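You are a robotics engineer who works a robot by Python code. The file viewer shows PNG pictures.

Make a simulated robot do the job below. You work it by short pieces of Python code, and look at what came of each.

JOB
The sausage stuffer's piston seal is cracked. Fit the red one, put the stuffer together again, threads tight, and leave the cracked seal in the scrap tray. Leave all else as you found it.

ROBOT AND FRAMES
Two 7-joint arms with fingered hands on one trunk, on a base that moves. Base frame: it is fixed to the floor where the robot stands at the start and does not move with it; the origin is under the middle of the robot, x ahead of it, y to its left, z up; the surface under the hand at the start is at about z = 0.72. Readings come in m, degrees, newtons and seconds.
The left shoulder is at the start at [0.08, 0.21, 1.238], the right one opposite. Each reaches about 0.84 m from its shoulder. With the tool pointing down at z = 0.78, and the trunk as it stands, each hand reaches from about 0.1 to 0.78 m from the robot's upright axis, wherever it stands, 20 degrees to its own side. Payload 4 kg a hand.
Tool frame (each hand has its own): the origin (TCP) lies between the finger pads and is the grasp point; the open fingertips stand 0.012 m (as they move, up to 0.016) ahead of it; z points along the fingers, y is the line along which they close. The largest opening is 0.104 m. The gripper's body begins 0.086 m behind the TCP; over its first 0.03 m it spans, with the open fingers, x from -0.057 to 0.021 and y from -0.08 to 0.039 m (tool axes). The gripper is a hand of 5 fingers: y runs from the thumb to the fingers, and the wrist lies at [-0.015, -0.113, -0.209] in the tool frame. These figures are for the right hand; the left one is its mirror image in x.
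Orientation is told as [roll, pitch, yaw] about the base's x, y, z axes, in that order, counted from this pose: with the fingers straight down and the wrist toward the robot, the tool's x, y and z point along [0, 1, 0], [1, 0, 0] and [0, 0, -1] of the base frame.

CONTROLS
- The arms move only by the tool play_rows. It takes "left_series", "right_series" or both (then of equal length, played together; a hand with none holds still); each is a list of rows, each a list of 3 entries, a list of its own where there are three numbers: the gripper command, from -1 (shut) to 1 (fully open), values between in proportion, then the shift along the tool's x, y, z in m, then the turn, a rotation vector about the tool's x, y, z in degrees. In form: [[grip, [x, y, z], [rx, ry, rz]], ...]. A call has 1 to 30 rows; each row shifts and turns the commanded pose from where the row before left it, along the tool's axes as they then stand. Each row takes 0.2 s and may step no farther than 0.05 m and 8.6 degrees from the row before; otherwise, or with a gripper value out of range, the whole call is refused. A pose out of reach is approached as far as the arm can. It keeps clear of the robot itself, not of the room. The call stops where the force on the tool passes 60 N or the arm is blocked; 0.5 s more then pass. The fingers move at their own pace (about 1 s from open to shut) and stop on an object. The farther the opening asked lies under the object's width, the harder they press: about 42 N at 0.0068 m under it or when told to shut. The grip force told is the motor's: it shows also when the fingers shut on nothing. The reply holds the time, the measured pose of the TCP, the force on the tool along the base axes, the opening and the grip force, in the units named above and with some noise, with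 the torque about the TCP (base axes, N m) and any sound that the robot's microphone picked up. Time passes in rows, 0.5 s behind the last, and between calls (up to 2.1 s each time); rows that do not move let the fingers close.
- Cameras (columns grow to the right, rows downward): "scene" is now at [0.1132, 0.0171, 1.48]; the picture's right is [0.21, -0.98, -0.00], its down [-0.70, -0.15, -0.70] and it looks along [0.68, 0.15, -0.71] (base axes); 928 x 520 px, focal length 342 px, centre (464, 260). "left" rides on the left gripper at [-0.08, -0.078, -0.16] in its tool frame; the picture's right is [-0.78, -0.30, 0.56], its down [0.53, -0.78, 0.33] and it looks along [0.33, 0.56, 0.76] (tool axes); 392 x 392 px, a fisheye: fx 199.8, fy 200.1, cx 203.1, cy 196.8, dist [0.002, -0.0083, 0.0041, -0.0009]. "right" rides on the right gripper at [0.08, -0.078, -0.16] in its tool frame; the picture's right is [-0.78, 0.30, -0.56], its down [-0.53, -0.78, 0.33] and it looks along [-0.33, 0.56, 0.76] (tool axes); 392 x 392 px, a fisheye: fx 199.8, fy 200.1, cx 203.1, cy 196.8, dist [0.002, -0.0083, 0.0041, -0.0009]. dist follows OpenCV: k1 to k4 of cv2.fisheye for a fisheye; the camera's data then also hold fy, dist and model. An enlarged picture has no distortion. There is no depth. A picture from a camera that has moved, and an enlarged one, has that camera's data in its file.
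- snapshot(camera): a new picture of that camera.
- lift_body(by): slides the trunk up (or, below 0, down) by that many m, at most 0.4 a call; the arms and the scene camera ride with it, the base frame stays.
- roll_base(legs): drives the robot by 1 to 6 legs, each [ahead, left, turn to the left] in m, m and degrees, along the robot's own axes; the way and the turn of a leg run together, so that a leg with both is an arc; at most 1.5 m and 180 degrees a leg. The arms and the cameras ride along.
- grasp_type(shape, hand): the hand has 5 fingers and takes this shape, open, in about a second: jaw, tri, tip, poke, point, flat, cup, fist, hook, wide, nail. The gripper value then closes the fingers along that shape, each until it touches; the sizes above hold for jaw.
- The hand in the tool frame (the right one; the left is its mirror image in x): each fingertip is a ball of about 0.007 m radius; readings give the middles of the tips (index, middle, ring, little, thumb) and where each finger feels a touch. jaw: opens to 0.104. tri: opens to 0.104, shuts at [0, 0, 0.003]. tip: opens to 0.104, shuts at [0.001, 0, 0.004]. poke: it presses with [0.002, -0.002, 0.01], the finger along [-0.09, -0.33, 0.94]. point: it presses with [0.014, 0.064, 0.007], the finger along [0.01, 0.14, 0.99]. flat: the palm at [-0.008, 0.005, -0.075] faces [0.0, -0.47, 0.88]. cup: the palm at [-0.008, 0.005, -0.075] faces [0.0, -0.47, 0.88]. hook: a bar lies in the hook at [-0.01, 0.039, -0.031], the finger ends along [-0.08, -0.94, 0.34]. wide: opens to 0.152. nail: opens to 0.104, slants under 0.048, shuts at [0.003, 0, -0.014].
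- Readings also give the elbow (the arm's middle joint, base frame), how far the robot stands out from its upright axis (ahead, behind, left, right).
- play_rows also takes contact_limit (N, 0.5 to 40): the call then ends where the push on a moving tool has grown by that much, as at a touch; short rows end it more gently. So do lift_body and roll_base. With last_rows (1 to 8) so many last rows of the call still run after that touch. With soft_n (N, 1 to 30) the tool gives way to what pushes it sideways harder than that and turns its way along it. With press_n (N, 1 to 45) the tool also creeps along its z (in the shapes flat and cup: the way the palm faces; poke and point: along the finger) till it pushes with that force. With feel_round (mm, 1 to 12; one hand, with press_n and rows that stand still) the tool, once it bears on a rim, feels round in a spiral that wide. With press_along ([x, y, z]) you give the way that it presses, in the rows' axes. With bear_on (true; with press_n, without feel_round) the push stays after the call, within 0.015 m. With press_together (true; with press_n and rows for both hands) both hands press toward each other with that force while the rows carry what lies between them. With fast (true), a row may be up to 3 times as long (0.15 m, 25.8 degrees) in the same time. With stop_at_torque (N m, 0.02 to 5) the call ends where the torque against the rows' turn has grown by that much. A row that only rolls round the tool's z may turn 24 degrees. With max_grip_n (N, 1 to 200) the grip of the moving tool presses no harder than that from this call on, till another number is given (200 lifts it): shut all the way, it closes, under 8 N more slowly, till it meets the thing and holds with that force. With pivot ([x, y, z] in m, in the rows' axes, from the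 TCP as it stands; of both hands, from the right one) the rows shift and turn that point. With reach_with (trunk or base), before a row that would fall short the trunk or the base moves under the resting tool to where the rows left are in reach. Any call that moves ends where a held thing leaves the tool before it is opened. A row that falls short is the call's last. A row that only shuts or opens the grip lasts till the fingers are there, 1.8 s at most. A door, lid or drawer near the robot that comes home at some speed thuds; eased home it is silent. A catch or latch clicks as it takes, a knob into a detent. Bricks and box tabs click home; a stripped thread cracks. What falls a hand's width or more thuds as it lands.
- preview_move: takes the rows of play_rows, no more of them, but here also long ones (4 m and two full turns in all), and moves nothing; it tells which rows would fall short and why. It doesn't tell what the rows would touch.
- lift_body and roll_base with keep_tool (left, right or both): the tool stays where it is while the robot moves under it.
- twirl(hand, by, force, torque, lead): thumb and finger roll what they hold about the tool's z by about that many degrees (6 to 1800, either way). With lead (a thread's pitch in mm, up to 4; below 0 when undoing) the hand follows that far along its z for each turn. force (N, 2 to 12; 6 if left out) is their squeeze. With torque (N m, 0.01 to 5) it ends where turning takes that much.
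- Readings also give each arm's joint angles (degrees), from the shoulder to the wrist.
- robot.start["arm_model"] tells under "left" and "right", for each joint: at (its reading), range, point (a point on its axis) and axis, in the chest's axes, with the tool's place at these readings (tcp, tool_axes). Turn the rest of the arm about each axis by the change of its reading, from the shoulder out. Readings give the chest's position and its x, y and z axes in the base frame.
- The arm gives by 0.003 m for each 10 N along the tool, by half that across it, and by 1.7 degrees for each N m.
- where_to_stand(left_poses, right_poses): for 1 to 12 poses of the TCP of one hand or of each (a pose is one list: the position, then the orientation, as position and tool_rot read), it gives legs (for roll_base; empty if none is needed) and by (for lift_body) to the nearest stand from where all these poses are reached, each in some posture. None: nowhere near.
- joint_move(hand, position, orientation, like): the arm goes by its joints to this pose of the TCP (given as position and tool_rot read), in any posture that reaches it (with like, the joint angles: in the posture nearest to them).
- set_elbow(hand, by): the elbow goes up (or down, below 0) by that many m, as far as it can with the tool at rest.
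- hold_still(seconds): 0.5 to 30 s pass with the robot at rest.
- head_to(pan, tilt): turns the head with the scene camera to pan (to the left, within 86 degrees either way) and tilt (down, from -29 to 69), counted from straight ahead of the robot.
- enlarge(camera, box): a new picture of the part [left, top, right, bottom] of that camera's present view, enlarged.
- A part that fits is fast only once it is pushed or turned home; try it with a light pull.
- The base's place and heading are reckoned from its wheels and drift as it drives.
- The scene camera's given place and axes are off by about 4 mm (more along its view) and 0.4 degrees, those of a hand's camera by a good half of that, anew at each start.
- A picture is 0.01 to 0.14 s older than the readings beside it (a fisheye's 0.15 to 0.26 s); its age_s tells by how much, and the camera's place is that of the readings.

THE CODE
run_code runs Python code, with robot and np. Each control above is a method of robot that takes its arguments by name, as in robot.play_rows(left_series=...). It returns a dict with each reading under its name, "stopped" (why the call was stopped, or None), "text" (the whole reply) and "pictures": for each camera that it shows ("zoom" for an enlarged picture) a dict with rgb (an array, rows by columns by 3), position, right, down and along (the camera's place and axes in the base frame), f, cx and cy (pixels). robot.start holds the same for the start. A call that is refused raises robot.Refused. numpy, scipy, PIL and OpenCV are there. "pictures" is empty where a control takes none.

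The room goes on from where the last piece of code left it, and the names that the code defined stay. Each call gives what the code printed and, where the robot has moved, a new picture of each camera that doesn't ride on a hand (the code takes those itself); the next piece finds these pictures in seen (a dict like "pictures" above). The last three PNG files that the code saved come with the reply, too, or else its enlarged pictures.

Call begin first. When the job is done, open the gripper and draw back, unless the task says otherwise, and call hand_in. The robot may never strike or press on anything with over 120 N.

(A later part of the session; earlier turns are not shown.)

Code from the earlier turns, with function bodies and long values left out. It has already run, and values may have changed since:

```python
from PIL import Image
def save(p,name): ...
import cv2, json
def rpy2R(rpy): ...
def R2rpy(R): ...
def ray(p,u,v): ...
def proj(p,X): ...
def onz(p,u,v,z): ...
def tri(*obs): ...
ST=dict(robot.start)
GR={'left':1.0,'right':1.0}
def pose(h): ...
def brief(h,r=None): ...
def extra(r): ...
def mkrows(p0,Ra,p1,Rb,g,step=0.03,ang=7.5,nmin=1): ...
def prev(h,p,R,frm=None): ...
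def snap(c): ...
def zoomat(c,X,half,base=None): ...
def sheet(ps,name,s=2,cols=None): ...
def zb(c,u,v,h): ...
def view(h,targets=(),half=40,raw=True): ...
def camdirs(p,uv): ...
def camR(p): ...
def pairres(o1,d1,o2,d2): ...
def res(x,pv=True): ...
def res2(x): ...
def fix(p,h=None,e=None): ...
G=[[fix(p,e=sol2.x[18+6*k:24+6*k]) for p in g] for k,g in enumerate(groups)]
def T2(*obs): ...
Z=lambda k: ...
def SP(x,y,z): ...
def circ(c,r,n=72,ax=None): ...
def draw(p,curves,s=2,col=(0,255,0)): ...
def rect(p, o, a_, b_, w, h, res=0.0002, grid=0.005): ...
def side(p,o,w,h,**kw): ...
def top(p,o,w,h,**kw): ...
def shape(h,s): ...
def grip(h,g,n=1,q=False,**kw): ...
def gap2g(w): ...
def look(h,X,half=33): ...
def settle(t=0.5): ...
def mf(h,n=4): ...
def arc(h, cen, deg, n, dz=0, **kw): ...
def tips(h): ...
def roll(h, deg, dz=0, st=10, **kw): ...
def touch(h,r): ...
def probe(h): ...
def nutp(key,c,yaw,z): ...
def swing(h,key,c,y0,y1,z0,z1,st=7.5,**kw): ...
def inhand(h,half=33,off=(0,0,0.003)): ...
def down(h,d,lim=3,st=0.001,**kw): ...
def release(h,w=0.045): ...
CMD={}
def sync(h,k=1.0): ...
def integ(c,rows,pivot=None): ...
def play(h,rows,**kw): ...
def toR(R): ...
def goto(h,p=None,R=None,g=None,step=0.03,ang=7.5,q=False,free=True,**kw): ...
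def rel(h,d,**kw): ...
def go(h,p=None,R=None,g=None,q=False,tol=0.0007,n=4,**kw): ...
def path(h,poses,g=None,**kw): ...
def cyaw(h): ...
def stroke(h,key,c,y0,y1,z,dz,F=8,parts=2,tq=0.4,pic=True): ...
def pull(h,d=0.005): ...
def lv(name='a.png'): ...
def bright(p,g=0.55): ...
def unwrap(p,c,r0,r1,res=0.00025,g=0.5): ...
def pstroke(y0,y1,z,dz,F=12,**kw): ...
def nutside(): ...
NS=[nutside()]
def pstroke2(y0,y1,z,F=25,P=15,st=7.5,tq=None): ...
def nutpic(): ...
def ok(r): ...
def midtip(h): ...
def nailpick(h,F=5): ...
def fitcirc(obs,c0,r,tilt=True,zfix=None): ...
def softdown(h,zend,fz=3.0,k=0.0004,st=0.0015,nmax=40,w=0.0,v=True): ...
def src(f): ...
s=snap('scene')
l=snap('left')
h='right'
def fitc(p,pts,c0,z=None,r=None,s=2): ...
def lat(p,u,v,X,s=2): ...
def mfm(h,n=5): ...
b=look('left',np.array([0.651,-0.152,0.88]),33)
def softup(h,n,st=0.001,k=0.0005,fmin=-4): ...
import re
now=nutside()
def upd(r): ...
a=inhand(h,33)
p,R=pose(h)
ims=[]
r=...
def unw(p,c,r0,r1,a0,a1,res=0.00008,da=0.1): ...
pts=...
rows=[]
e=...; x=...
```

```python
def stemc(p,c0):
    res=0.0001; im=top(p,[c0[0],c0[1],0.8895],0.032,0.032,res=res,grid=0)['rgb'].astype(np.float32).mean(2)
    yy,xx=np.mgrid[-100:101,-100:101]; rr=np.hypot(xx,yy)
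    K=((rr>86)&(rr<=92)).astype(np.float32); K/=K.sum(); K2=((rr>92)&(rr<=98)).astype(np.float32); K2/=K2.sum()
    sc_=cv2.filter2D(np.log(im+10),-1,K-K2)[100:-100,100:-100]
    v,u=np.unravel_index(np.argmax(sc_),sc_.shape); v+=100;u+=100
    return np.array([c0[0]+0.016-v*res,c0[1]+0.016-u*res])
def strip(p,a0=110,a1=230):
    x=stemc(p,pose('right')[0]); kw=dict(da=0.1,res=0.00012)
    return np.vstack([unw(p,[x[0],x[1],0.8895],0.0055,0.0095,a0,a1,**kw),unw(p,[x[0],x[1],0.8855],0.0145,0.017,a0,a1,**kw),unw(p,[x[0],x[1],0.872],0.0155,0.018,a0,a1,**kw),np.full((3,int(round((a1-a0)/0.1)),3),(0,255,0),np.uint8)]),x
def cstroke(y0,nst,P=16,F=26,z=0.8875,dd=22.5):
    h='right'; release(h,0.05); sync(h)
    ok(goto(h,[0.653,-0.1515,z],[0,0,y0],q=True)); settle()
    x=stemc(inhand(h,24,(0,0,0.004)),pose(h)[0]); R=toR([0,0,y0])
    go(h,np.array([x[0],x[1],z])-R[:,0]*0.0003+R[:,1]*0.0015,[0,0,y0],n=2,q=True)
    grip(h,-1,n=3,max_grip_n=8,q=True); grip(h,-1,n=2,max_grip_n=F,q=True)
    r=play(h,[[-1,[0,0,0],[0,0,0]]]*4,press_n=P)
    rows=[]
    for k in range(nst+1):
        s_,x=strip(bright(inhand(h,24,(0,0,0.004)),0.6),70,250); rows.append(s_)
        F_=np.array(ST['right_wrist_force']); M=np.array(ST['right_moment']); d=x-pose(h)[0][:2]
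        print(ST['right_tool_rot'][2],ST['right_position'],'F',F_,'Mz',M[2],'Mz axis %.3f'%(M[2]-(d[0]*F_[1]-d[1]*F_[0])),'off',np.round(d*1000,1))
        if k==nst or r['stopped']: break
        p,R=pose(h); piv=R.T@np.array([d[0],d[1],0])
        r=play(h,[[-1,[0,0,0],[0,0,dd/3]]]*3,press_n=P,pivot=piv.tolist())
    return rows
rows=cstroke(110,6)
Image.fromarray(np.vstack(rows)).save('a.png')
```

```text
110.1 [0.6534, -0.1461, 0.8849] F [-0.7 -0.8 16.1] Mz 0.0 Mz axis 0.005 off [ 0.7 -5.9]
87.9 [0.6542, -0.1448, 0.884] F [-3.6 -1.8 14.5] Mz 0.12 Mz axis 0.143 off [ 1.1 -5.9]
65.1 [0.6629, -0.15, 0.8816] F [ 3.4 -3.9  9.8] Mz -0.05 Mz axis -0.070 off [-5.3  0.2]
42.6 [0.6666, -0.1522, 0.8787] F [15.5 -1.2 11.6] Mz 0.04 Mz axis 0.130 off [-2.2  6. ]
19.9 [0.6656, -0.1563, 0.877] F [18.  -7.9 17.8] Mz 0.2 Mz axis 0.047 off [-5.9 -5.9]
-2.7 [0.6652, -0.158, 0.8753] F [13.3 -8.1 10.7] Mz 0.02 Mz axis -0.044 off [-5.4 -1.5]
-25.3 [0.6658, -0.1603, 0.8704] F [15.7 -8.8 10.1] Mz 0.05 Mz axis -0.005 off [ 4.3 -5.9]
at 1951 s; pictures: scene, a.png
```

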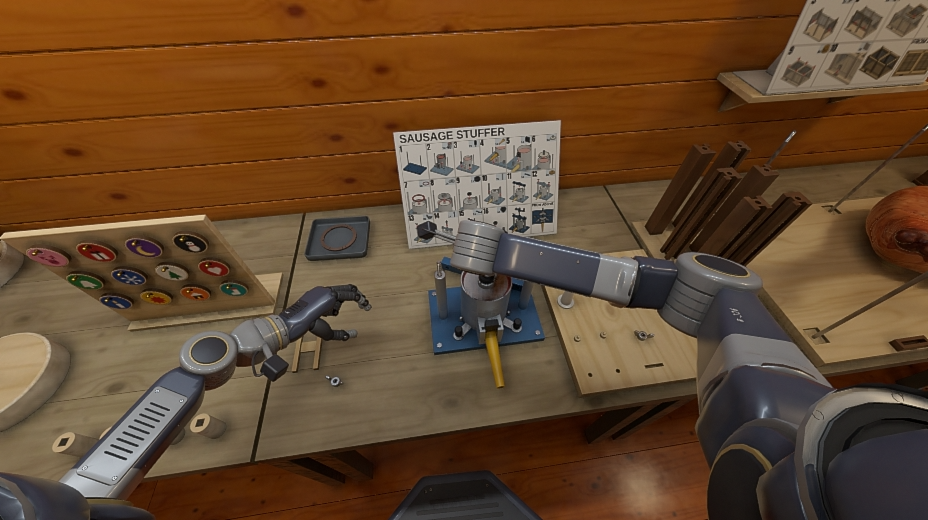

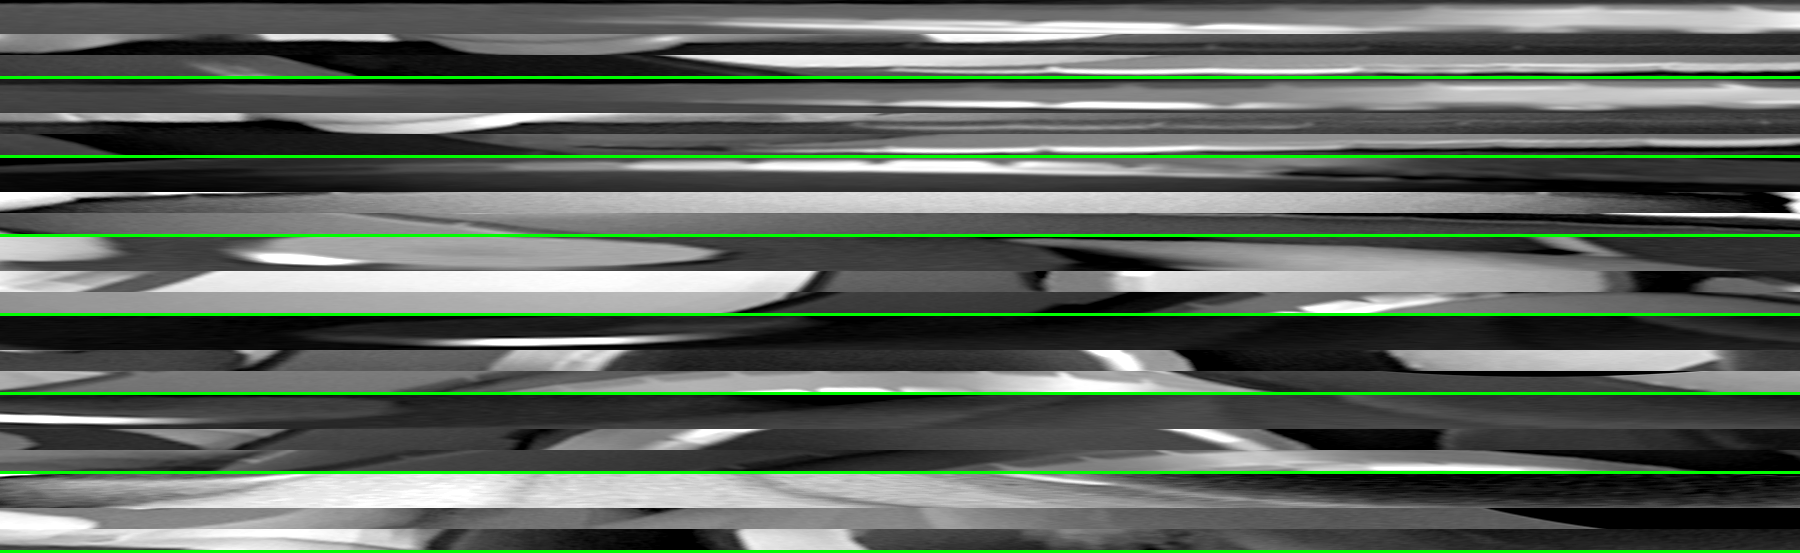

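```python
a=inhand(h,45); b2=look('left',np.array([0.651,-0.152,0.88]),33)
print(mf(h),ST['right_finger_gap'],ST['right_touch'],ST['right_fingertips'])
sheet([a,b2],'a.png')
```

```text
[15.   -7.58  9.87] 0.0 [[0.0054, -0.0053, -0.0024], [-0.0051, -0.0016, 0.003], None, None, [0.0019, -0.0037, -0.017]] [[0.0074, -0.0059, 0.0006], [-0.0098, -0.0041, 0.0018], [-0.0248, -0.004, -0.0659], [-0.037, -0.0058, -0.0715], [0.0002, 0.0111, -0.0066]]
at 1952 s; pictures: scene, a.png
```

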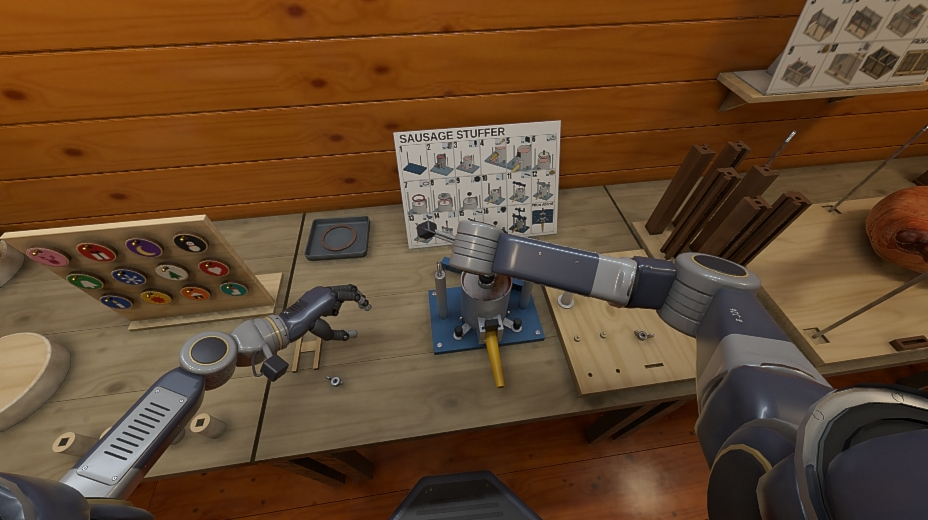

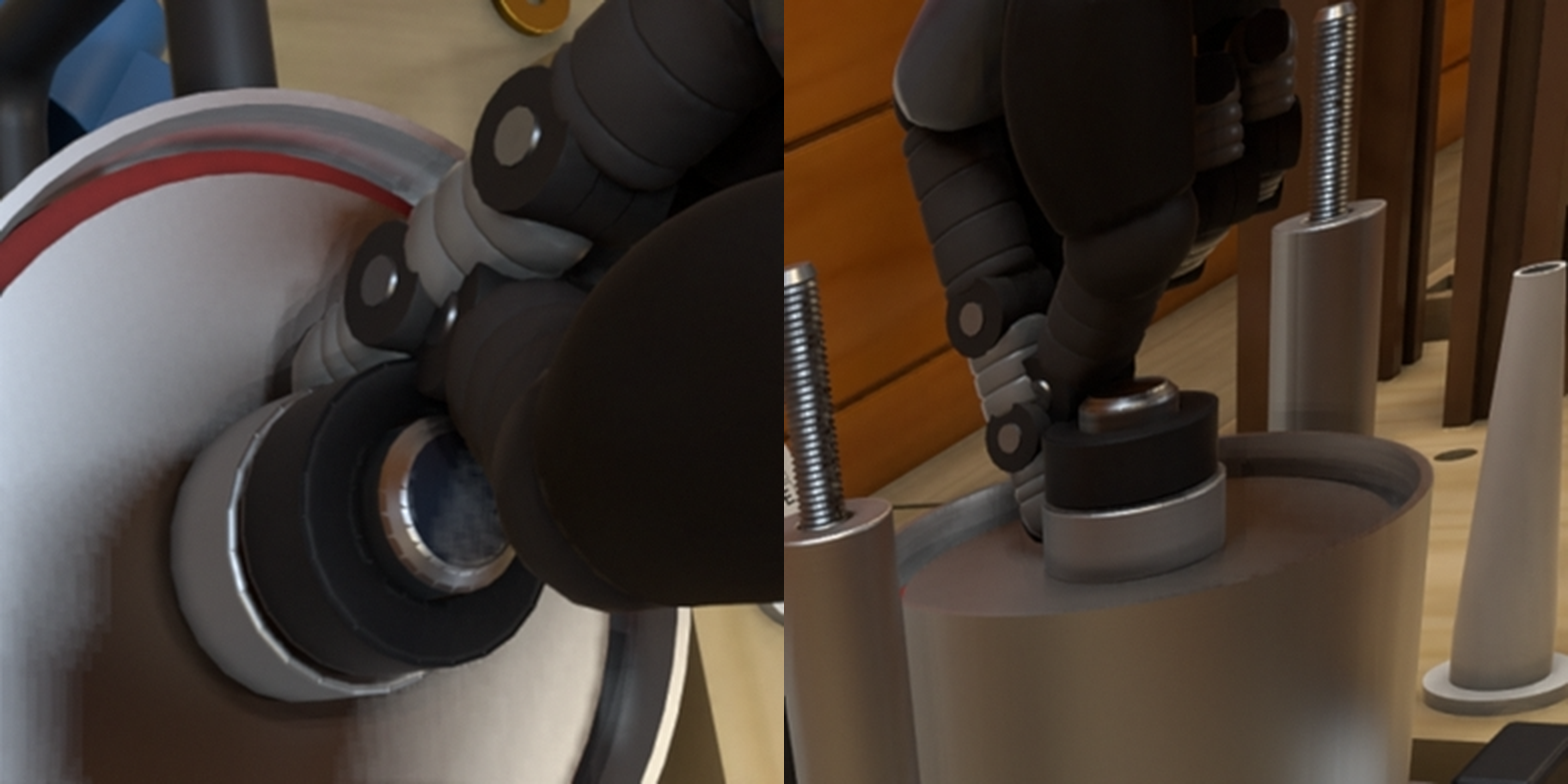

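```python
sync(h)
for i in range(10):
    f=mf(h,2); print(np.round(pose(h)[0],4),np.round(f,1))
    if np.linalg.norm(f)<1.0: break
    d=f/np.linalg.norm(f)*0.002+[0,0,0.0005]
    play(h,[[GR[h],(CMD[h][1].T@d).tolist(),[0,0,0]]])
sync(h); p=pose(h)[0]
r=goto(h,p+[0.003,-0.001,0.05],step=0.004,contact_limit=4)
grip(h,gap2g(0.05),n=3,q=True,max_grip_n=8)
ok(goto(h,[0.653,-0.152,0.94],[0,0,40],q=True)); settle()
a=look(h,np.array([0.651,-0.152,0.86]),70); b2=look('left',np.array([0.651,-0.152,0.88]),33)
sheet([a,b2],'a.png')
sc=fix(snap('scene'),'scene'); c=fix(zoomat('scene',np.array([0.63,-0.152,0.80]),55,sc),'scene'); save(c,'b.png')
```

```text
[ 0.6658 -0.1603  0.8704] [15.  -7.4 10. ]
[ 0.6659 -0.1602  0.8704] [13.3 -7.2  6.5]
[ 0.6664 -0.1602  0.8702] [12.2 -5.8  4.7]
[ 0.6668 -0.1605  0.87  ] [ 8.9 -4.7  3.3]
[ 0.6678 -0.1603  0.8707] [ 8.4 -4.2  0.4]
[ 0.6686 -0.1616  0.8714] [ 6.2 -4.  -0.4]
[ 0.6693 -0.1631  0.8691] [ 4.4 -3.2  0.5]
[ 0.6698 -0.1627  0.8704] [ 2.  -2.6 -0.9]
[ 0.6712 -0.1644  0.8689] [ 1.3 -1.6  0.7]
[ 0.6728 -0.1645  0.8692] [ 0.1 -0.8 -0.5]
right t 1966.8 p [0.6753, -0.1654, 0.9212] rot [-0.1, -0.3, -24.8] F [-0.3, -0.6, -0.6] M [0.02, 0.0, 0.03] gap 0.0 gf 25.7 stop: None
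at 1972 s; pictures: scene, a.png, b.png
```

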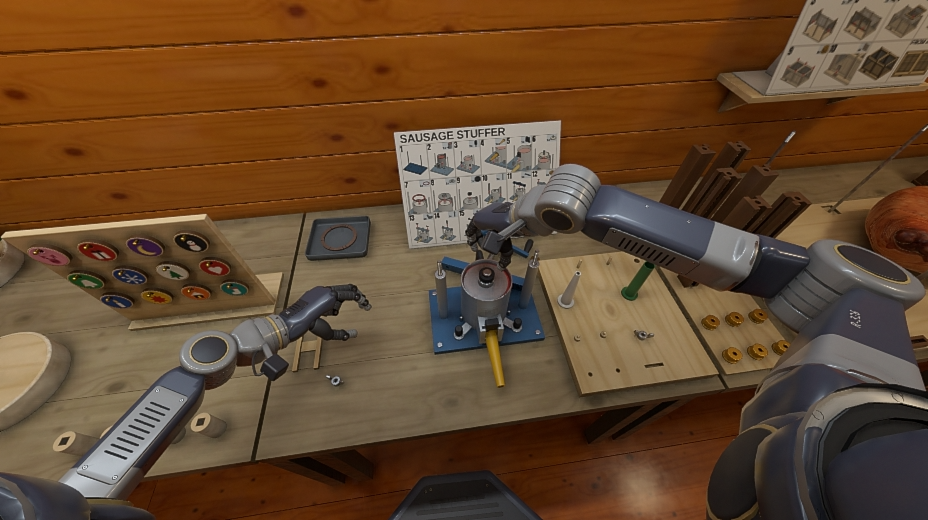

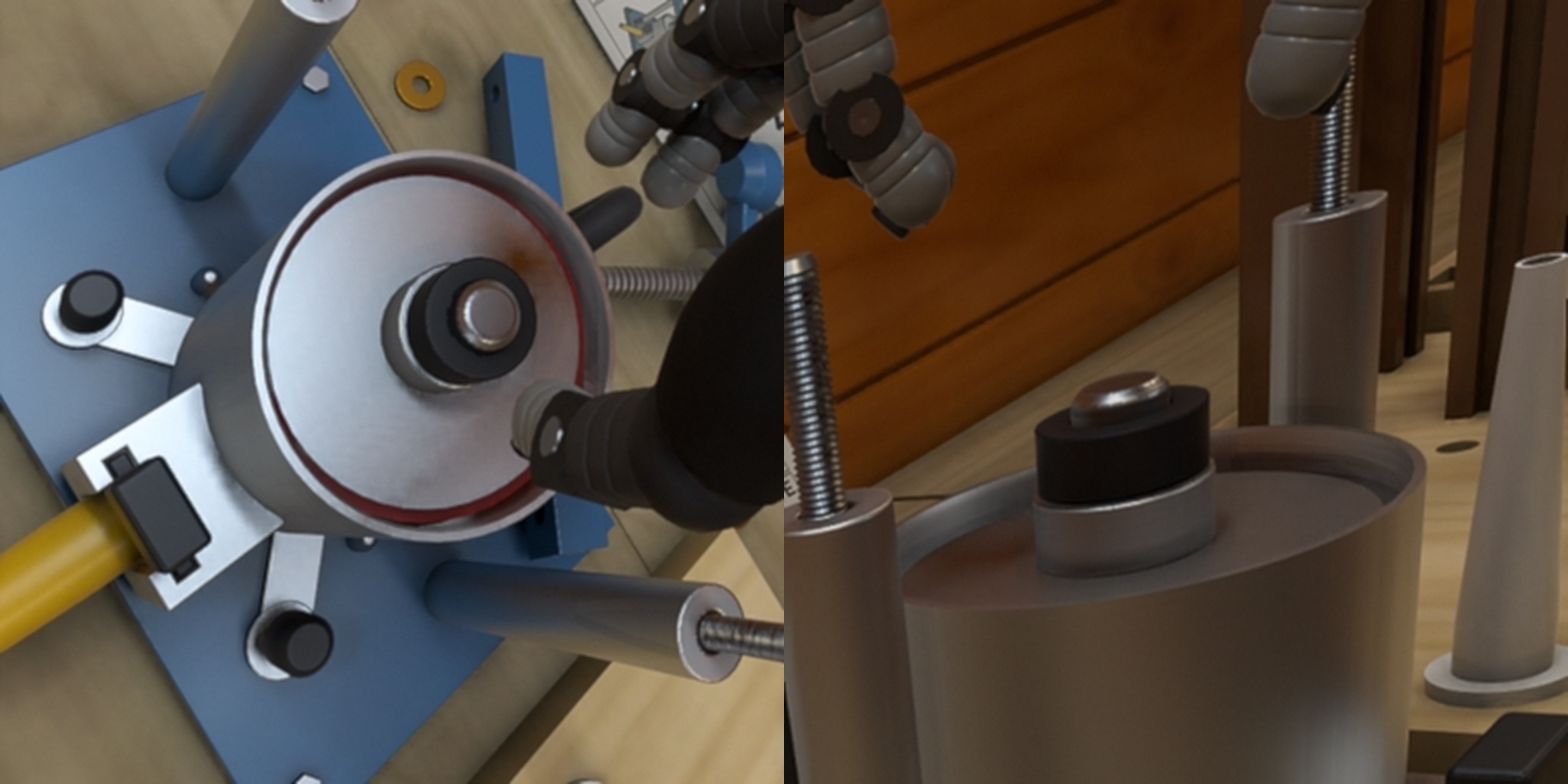

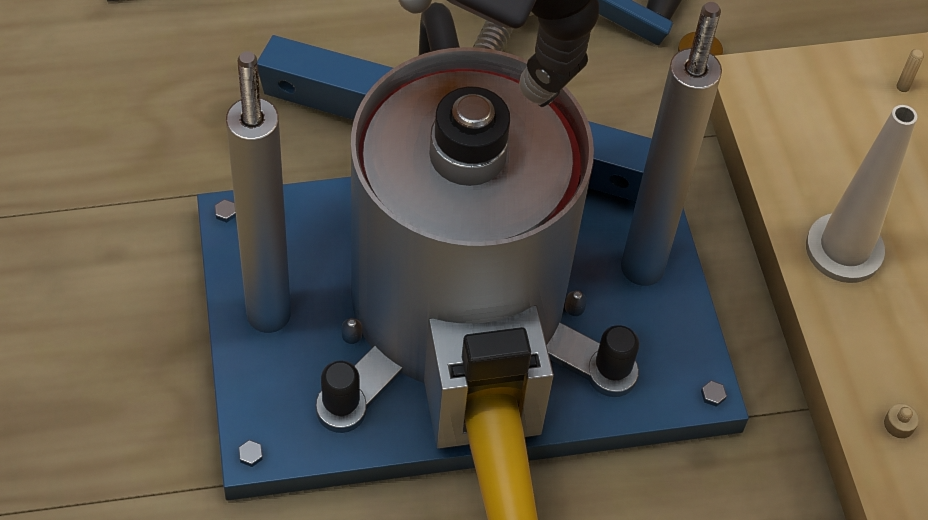

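```python
print('rim scene',fitc(c,[(352,140),(594,150),(472,246),(470,48),(385,212),(560,215),(385,76),(555,75)],[0.651,-0.152,0.867],z=0.867,s=1))
print('rim hand',fitc(a,[(253,340),(428,151),(608,345),(425,541),(305,205),(555,210),(305,485),(520,520)],[0.651,-0.152,0.867],z=0.867))
print('rods scene',onz(c,248,58,0.938),onz(c,710,8,0.938))
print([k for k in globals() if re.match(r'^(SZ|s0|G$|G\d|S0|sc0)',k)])
for k in range(len(G)) if isinstance(G,list) else G.keys():
    g_=G[k]; print(k,np.round(g_[2]['position'],3),np.round(g_[2]['along'],2),g_[2]['rgb'].shape)
```

```text
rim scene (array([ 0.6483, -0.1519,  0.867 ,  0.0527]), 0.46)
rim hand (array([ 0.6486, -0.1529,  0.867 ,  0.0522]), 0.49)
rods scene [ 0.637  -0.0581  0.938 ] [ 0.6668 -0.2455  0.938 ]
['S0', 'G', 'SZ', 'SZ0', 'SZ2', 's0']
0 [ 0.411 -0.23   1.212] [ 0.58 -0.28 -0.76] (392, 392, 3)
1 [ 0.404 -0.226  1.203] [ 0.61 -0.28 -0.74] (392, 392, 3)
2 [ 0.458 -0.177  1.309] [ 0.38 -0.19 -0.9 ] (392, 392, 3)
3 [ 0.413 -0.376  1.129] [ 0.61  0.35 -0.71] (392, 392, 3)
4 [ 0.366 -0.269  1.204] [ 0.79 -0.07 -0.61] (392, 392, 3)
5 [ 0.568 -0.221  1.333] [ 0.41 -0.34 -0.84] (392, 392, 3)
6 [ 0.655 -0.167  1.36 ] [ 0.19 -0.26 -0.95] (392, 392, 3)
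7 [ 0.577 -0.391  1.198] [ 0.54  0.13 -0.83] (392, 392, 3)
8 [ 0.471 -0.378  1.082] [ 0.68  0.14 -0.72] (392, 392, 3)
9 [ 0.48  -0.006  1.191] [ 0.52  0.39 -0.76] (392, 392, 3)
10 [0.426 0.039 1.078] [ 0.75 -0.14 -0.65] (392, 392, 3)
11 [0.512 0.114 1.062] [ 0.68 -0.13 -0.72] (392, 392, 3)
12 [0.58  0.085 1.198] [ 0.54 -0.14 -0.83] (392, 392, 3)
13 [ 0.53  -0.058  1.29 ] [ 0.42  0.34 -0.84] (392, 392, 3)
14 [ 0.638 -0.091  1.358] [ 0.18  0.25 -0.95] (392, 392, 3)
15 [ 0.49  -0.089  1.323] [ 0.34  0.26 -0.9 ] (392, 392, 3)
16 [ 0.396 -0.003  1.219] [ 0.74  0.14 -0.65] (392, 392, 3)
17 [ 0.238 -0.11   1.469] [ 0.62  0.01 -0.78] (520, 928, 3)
at 1972 s; pictures: none, as the robot has not moved
```

```python
o=SP(-0.04,0,0.74)
ims=[top(Z(17),o,0.2,0.15,res=0.00025,grid=0.01),top(c,o,0.2,0.15,res=0.00025,grid=0.01),top(Z(3),o,0.2,0.15,res=0.00025,grid=0.01),top(a,o,0.2,0.15,res=0.00025,grid=0.01)]
sheet([bright(i,0.7) for i in ims],'a.png',1,2)
```

```text
at 1972 s; pictures: a.png
```

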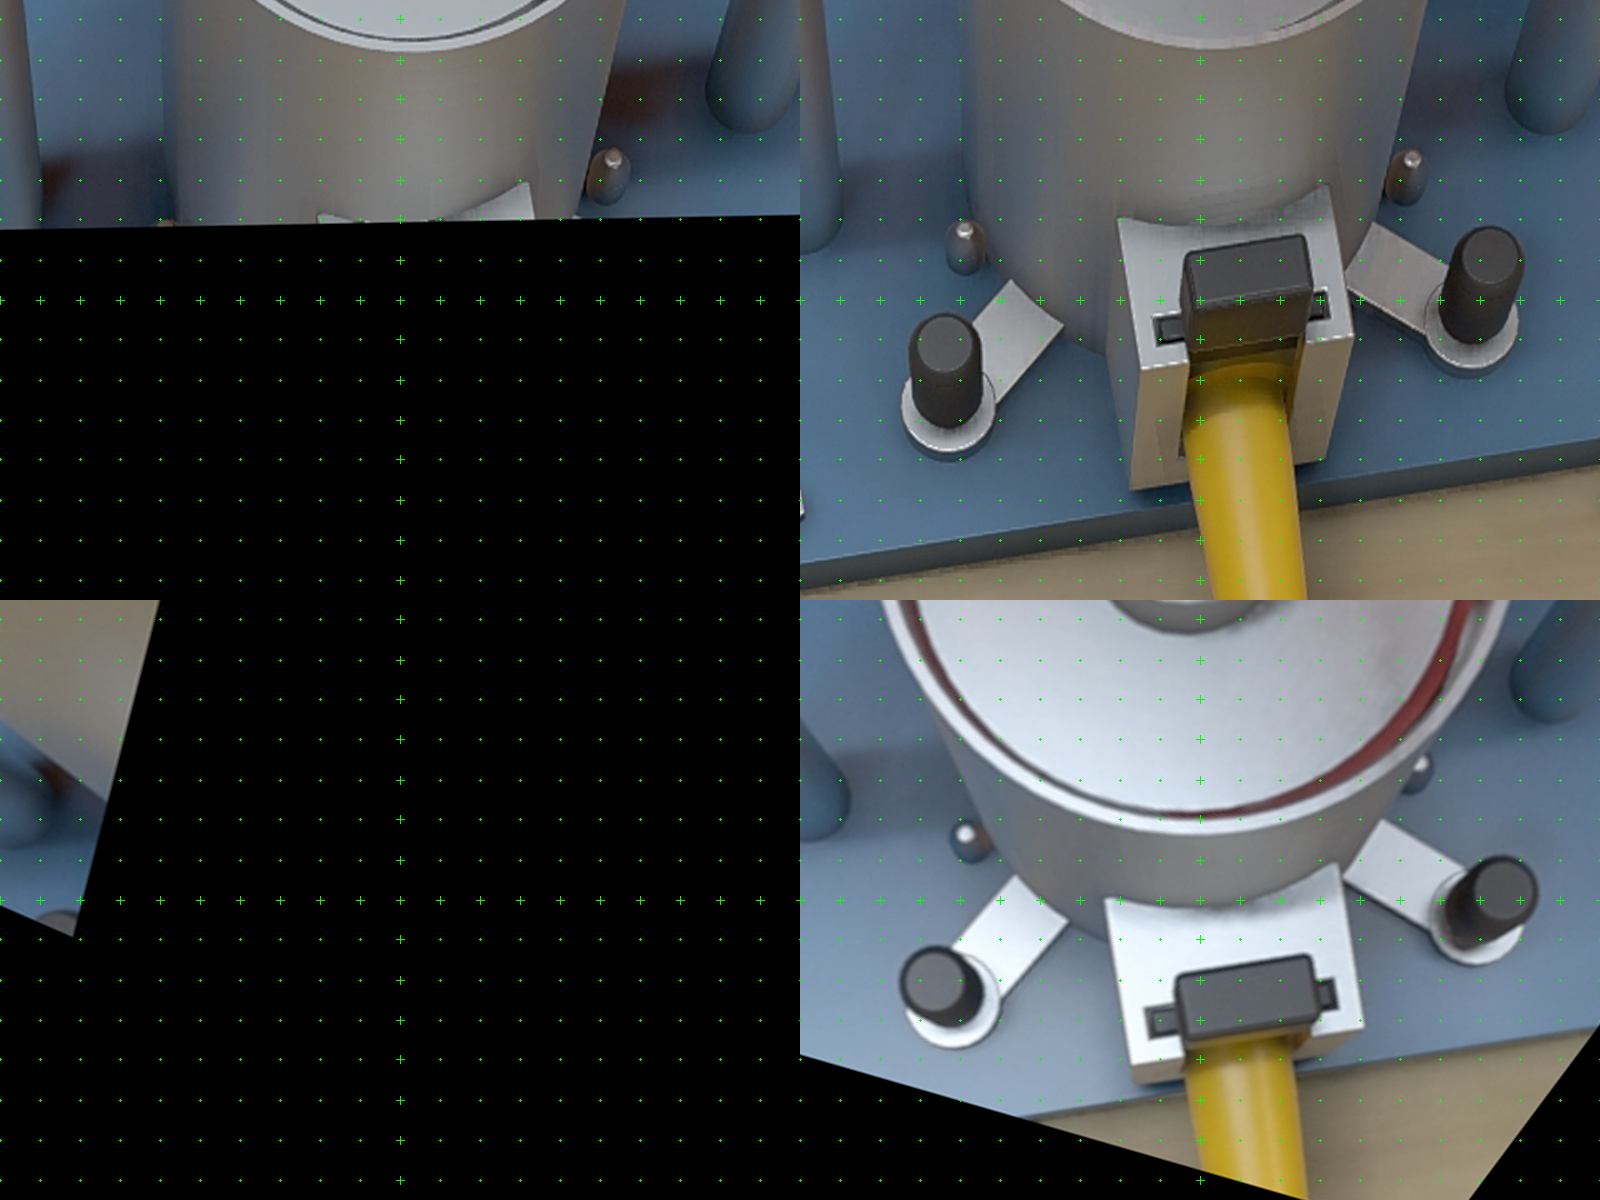

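```python
def ovl(p1,p2):
    g1=p1['rgb'].astype(np.float32).mean(2); g2=p2['rgb'].astype(np.float32).mean(2)
    g2*=g1.mean()/g2.mean()
    im=np.stack([g1,g2,g2],-1); im=255*(np.clip(im/np.percentile(im,99.5),0,1))**0.7
    return dict(rgb=im.astype(np.uint8))
l2=snap('left'); s2=snap('scene')
cr=lambda p,x0,y0,x1,y1,k:dict(rgb=cv2.resize(p['rgb'][y0:y1,x0:x1],None,fx=k,fy=k,interpolation=cv2.INTER_CUBIC))
sheet([ovl(cr(l,220,85,392,257,4.5),cr(l2,220,85,392,257,4.5)),ovl(cr(s,415,245,555,385,774/140),cr(s2,415,245,555,385,774/140))],'a.png',1)
X0=[0.6513,-0.1519,0.9]
print('before',lat(b,628,475,X0),lat(b,600,775,X0),' rod',lat(b,600,215,X0))
print('now',lat(b2,642,465,X0),lat(b2,612,775,X0),' rod',lat(b2,603,205,X0))
```

```text
before (52.4, array([-0.87, -0.49,  0.  ])) (50.9, array([-0.87, -0.49,  0.  ]))  rod (45.6, array([-0.86, -0.51,  0.  ]))
now (54.8, array([-0.87, -0.48,  0.  ])) (53.3, array([-0.87, -0.49,  0.  ]))  rod (46.3, array([-0.86, -0.5 ,  0.  ]))
at 1972 s; pictures: a.png
```

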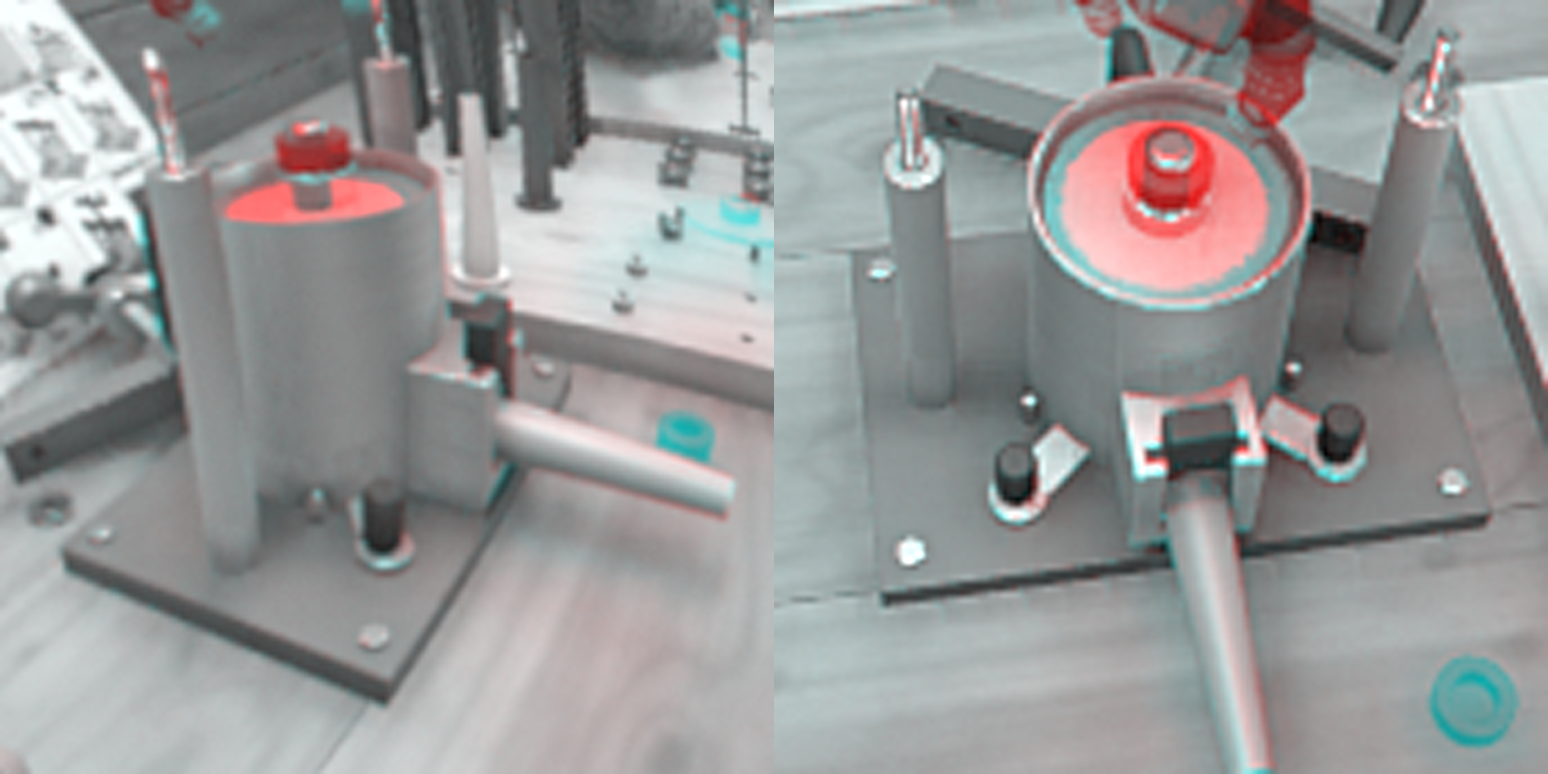

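```python
ok(goto(h,[0.6495,-0.152,0.92],[0,0,100],q=True))
ok(goto(h,[0.6495,-0.152,0.8845],[0,0,100],step=0.004,contact_limit=3,q=True)); settle(1); brief(h)
a=inhand(h,33); save(draw(bright(a,0.6),[circ(pose(h)[0]+[0,0,0.001],0.016)]),'a.png')
```

```text
right t 1977.3 p [0.6509, -0.153, 0.8846] rot [0.1, 0.2, 100.0] F [0.2, -0.9, 0.6] M [0.01, -0.01, -0.02] gap 0.049 gf 0.0 stop: None
at 1977 s; pictures: scene, a.png
```

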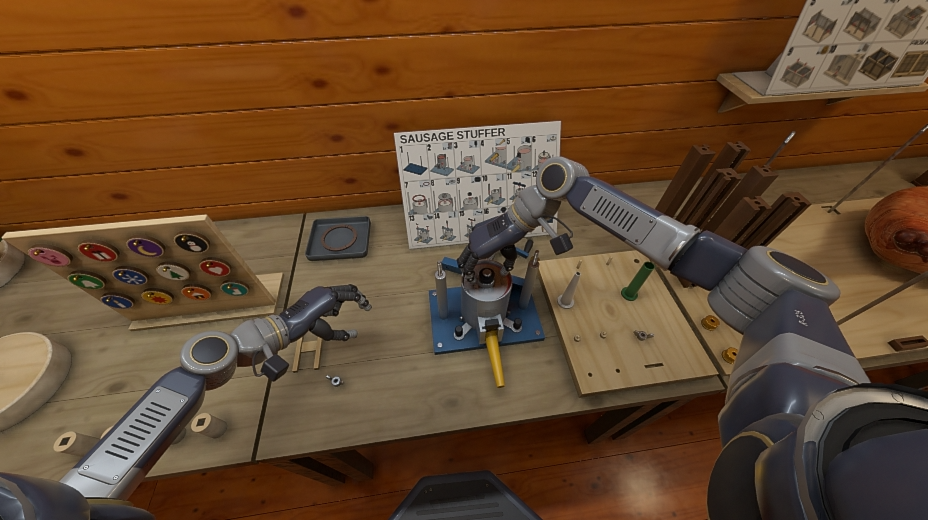

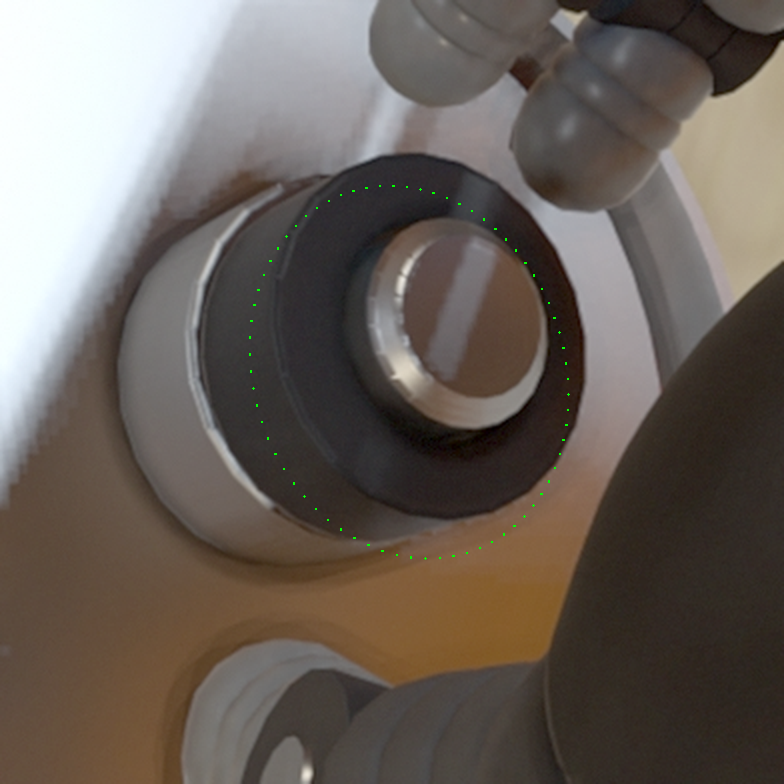

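```python
def nullf(h,n=5,tol=0.8,k=0.0004):
    for i in range(n):
        f=mf(h,2)
        if np.linalg.norm(f[:2])<tol: break
        lat=np.clip(k*f[:2],-0.001,0.001); play(h,[[GR[h],(CMD[h][1].T@np.r_[lat,0]).tolist(),[0,0,0]]])
    return f
def cturn(n,P=9,dd=11.25,pics=2):
    rows=[];h='right'
    for k in range(n+1):
        f=mf(h,3); M=ST['right_moment']
        print(ST['right_tool_rot'][2],ST['right_position'],'F',np.round(f,1),'Mz',M[2],'gap',ST['right_finger_gap'])
        if k%pics==0: rows.append(bright(inhand(h,24,(0,0,0.004)),0.6))
        if k==n: break
        if np.linalg.norm(f[:2])>4.5 or ST['right_finger_gap']<0.0165: print('abort'); break
        lat=np.clip(0.0003*f[:2],-0.001,0.001); dz=np.clip(0.0002*(f[2]-P),-0.0012,0.001)
        v=CMD[h][1].T@np.r_[lat,dz]
        r=play(h,[[-1,(v/2).tolist(),[0,0,dd/2]]]*2)
    return rows
sync(h); play(h,[[GR[h],[-0.0012,0.0035,0],[0,0,0]]])
grip(h,-1,n=4,max_grip_n=8,q=True); print(nullf(h)); grip(h,-1,n=2,max_grip_n=15,q=True); print(nullf(h),ST['right_touch'])
for i in range(6):
    f=mf(h,2)
    if f[2]>7: break
    play(h,[[-1,[0,0,0.001],[0,0,0]]])
ims=cturn(8)
sheet(ims,'a.png',1.3,3)
```

```text
[ 0.58  0.2  -0.06]
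[ 0.44  0.05 -0.41] [[0.0087, 0.0147, 0.0036], [-0.0064, 0.0115, 0.0047], None, None, [0.0006, -0.0149, 0.0025]]
99.9 [0.6503, -0.1483, 0.8832] F [ 1.3 -2.   8.8] Mz -0.06 gap 0.0205
88.6 [0.6512, -0.1489, 0.8843] F [-1.  -1.3  9.5] Mz 0.05 gap 0.0207
77.5 [0.6512, -0.1494, 0.8844] F [ 0.8 -2.9  9.8] Mz 0.11 gap 0.0188
66.3 [0.6518, -0.1508, 0.8844] F [ 1.3 -3.   9. ] Mz 0.1 gap 0.02
55.3 [0.6518, -0.1519, 0.883] F [-0.3 -3.2  7.8] Mz 0.07 gap 0.02
43.6 [0.6513, -0.1534, 0.884] F [ 0.2 -1.2  7.2] Mz 0.07 gap 0.0201
32.8 [0.6511, -0.153, 0.8846] F [-1.2 -1.4  9.4] Mz 0.08 gap 0.02
21.2 [0.6517, -0.1529, 0.8838] F [-0.6 -1.   9. ] Mz 0.08 gap 0.0197
10.0 [0.6502, -0.1547, 0.8826] F [-0.8 -1.8  8.8] Mz 0.07 gap 0.0214
at 1999 s; pictures: scene, a.png
```

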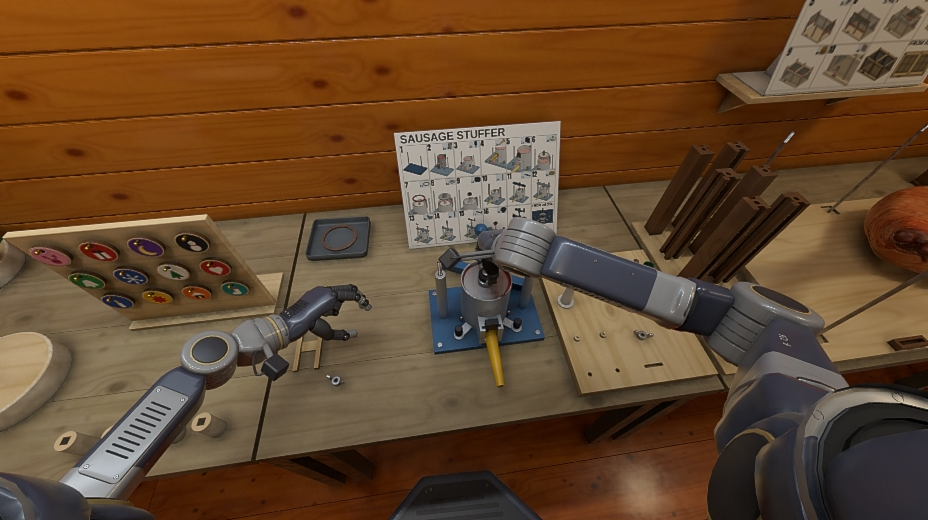

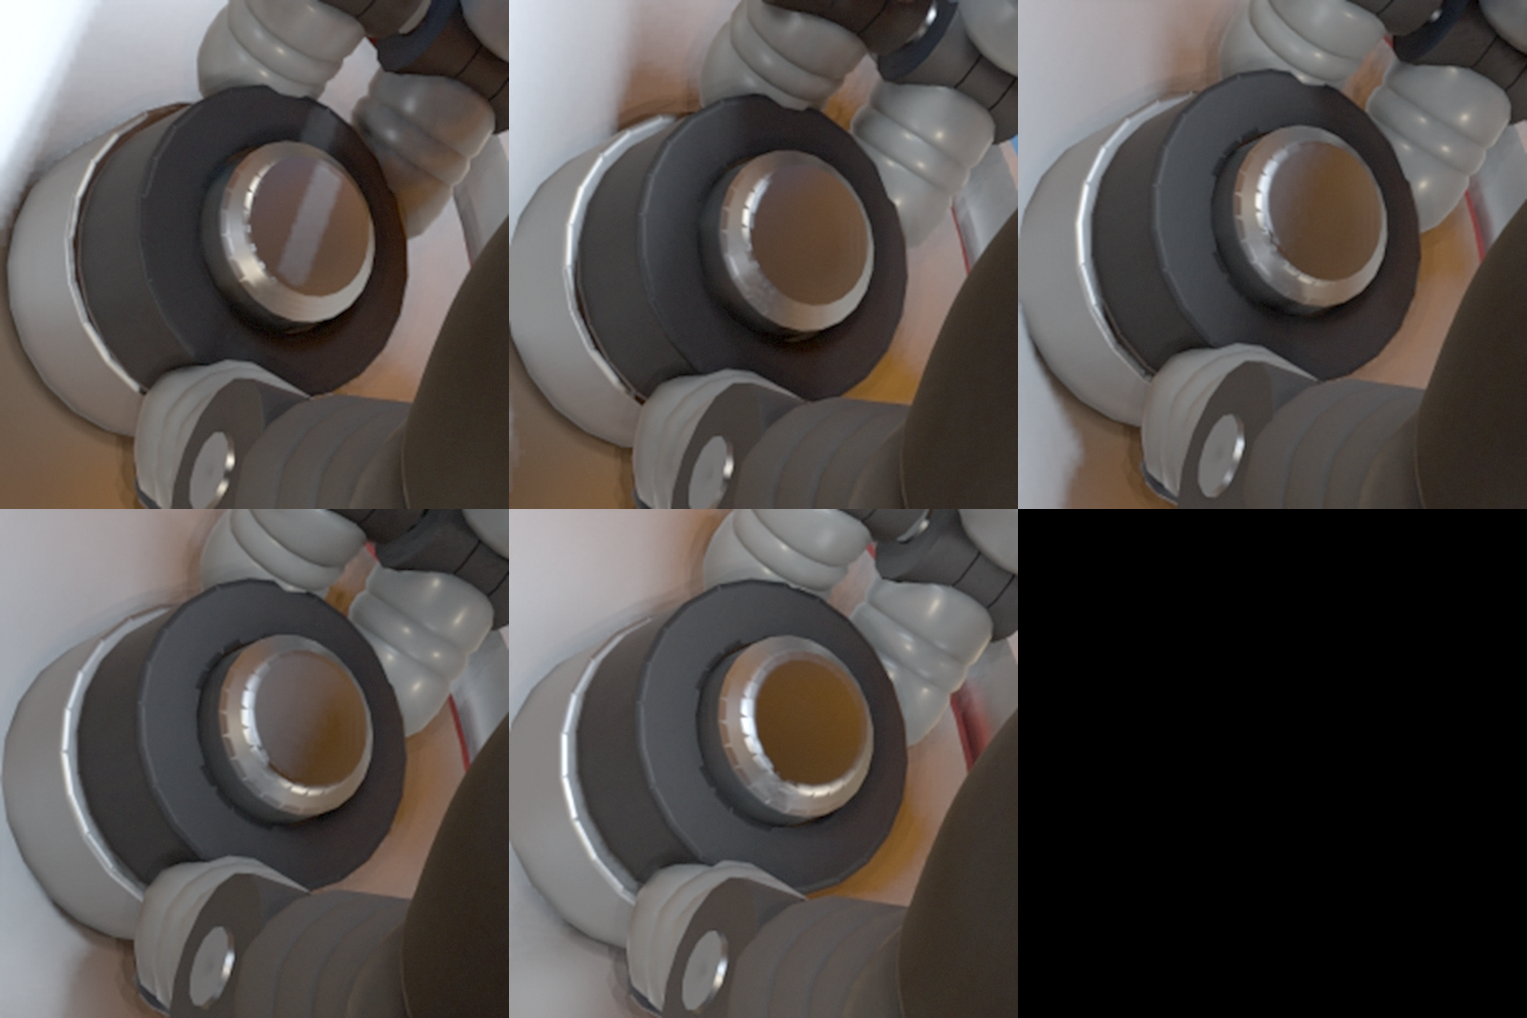

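```python
def strip2(p,uv,s=1.3,a0=110,a1=260):
    c0=onz(p,uv[0]/s,uv[1]/s,0.8895); x=stemc(p,c0); kw=dict(da=0.1,res=0.00012)
    print(np.round(x,4),np.round((x-c0[:2])*1000,1))
    return np.vstack([unw(p,[x[0],x[1],0.8895],0.0055,0.0095,a0,a1,**kw),unw(p,[x[0],x[1],0.8855],0.0145,0.017,a0,a1,**kw),unw(p,[x[0],x[1],0.872],0.0155,0.018,a0,a1,**kw),np.full((3,int(round((a1-a0)/0.1)),3),(0,255,0),np.uint8)])
rows=[strip2(z_,uv) for z_,uv in zip(ims,[(297,232),(287,241),(290,216),(295,216),(287,216)])]
Image.fromarray(np.vstack(rows)).save('a.png')
```

```text
[ 0.6494 -0.1493] [0.1 0.3]
[ 0.65   -0.1508] [0.3 0.2]
[ 0.6501 -0.1508] [0.5 0.1]
[ 0.6513 -0.1513] [ 0.4 -0.1]
[ 0.6489 -0.1517] [ 0.1 -0.2]
at 1999 s; pictures: a.png
```

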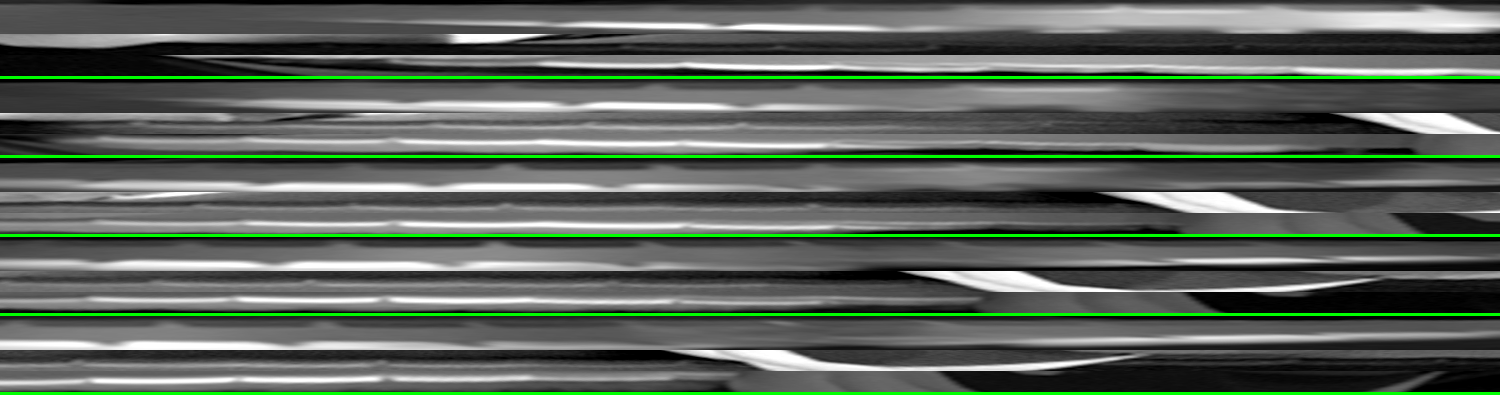

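```python
def cstroke2(n=10,P=9):
    h='right'
    # unload, open, swing back
    play(h,[[-1,[0,0,-0.001],[0,0,0]]]*2); release(h,0.048); sync(h)
    ok(goto(h,[0.650,-0.150,0.885],[0,0,100],q=True)); settle()
    side_=nutside()
    a=inhand(h,24,(0,0,0.004)); p,R=pose(h)
    x=stemc(a,[0.6497,-0.1503]); d=R.T@np.r_[x-p[:2],0]; print('stem',np.round(x,4),'off',np.round(d*1000,1))
    if np.linalg.norm(d)>0.0055: raise RuntimeError('offset')
    sync(h); play(h,[[GR[h],[d[0]-0.0003,d[1]*0.8,0],[0,0,0]]])
    grip(h,-1,n=4,max_grip_n=8,q=True); nullf(h); grip(h,-1,n=2,max_grip_n=15,q=True); f=nullf(h); print(np.round(f,1),ST['right_touch'])
    for i in range(6):
        f=mf(h,2)
        if f[2]>P-2: break
        play(h,[[-1,[0,0,0.001],[0,0,0]]])
    return side_,cturn(n,P)
SS=[NS[0],now]
s_,ims=cstroke2(); SS.append(s_)
s_,ims2=cstroke2(); SS.append(s_)
sheet(SS,'a.png',0.8,2)
```

```text
stem [ 0.6512 -0.15  ] off [-0.6 -0.6 -0. ]
[-0.6 -0.1  0. ] [[0.0091, 0.0135, 0.0045], [-0.0073, 0.011, 0.0045], None, None, [-0.0001, -0.0156, 0.003]]
100.3 [0.6519, -0.1505, 0.8836] F [-0.1  0.6  7.2] Mz -0.03 gap 0.0196
89.2 [0.6528, -0.1507, 0.8833] F [-2.  -1.2  8.4] Mz 0.07 gap 0.0189
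78.0 [0.6533, -0.151, 0.883] F [ 0.3 -0.9  7. ] Mz 0.07 gap 0.0196
66.9 [0.6525, -0.1509, 0.8829] F [ 0.1 -0.4  7.2] Mz 0.03 gap 0.0189
55.6 [0.6518, -0.1521, 0.8822] F [-0.8 -1.9  7.8] Mz 0.08 gap 0.0187
44.4 [0.652, -0.1521, 0.8824] F [-1.4 -1.4  7.3] Mz 0.07 gap 0.0194
32.8 [0.6515, -0.1542, 0.8826] F [-1.  -1.6  7.2] Mz 0.07 gap 0.0198
21.8 [0.652, -0.1532, 0.8819] F [-1.7 -1.6  9. ] Mz 0.07 gap 0.0196
10.3 [0.651, -0.1536, 0.8806] F [-1.1 -1.2  8.2] Mz 0.11 gap 0.0196
-0.8 [0.6498, -0.1539, 0.8817] F [-1.9 -1.8  9.1] Mz 0.11 gap 0.0198
-12.0 [0.6489, -0.1542, 0.8815] F [0.2 0.3 9. ] Mz 0.16 gap 0.0199
stem [ 0.6507 -0.1507] off [-1.1 -4.8 -0. ]
[ 0.9 -0.3  1.4] [[0.0056, 0.0126, 0.0037], [-0.0088, 0.0137, 0.0034], None, None, [-0.002, -0.0163, 0.0024]]
99.9 [0.6505, -0.1518, 0.8813] F [-0.7 -0.1  9.3] Mz 0.0 gap 0.0227
89.0 [0.6498, -0.1504, 0.8812] F [-0.6  0.9  6.9] Mz 0.08 gap 0.0225
78.0 [0.65, -0.1493, 0.8803] F [ 0.4 -0.5  7.7] Mz 0.08 gap 0.0225
66.8 [0.6503, -0.1496, 0.8801] F [ 0.4 -0.1  7.5] Mz 0.09 gap 0.022
55.4 [0.6496, -0.1491, 0.8801] F [-1.4 -0.3  8.4] Mz 0.11 gap 0.0221
44.5 [0.6499, -0.1494, 0.8801] F [-0.2  0.9  7.6] Mz 0.14 gap 0.0217
32.8 [0.6502, -0.1506, 0.8798] F [-0.7  1.4  6.9] Mz 0.03 gap 0.0206
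21.9 [0.6503, -0.1507, 0.8796] F [-1.2  1.2  7.7] Mz 0.12 gap 0.0203
10.7 [0.6494, -0.1504, 0.8792] F [-0.4 -0.   9.8] Mz 0.11 gap 0.0199
-0.7 [0.649, -0.1505, 0.8791] F [-0.9 -0.4  9.6] Mz 0.14 gap 0.0204
-11.9 [0.6489, -0.1501, 0.8793] F [0.4 0.5 9.3] Mz 0.16 gap 0.0198
at 2070 s; pictures: scene, a.png
```

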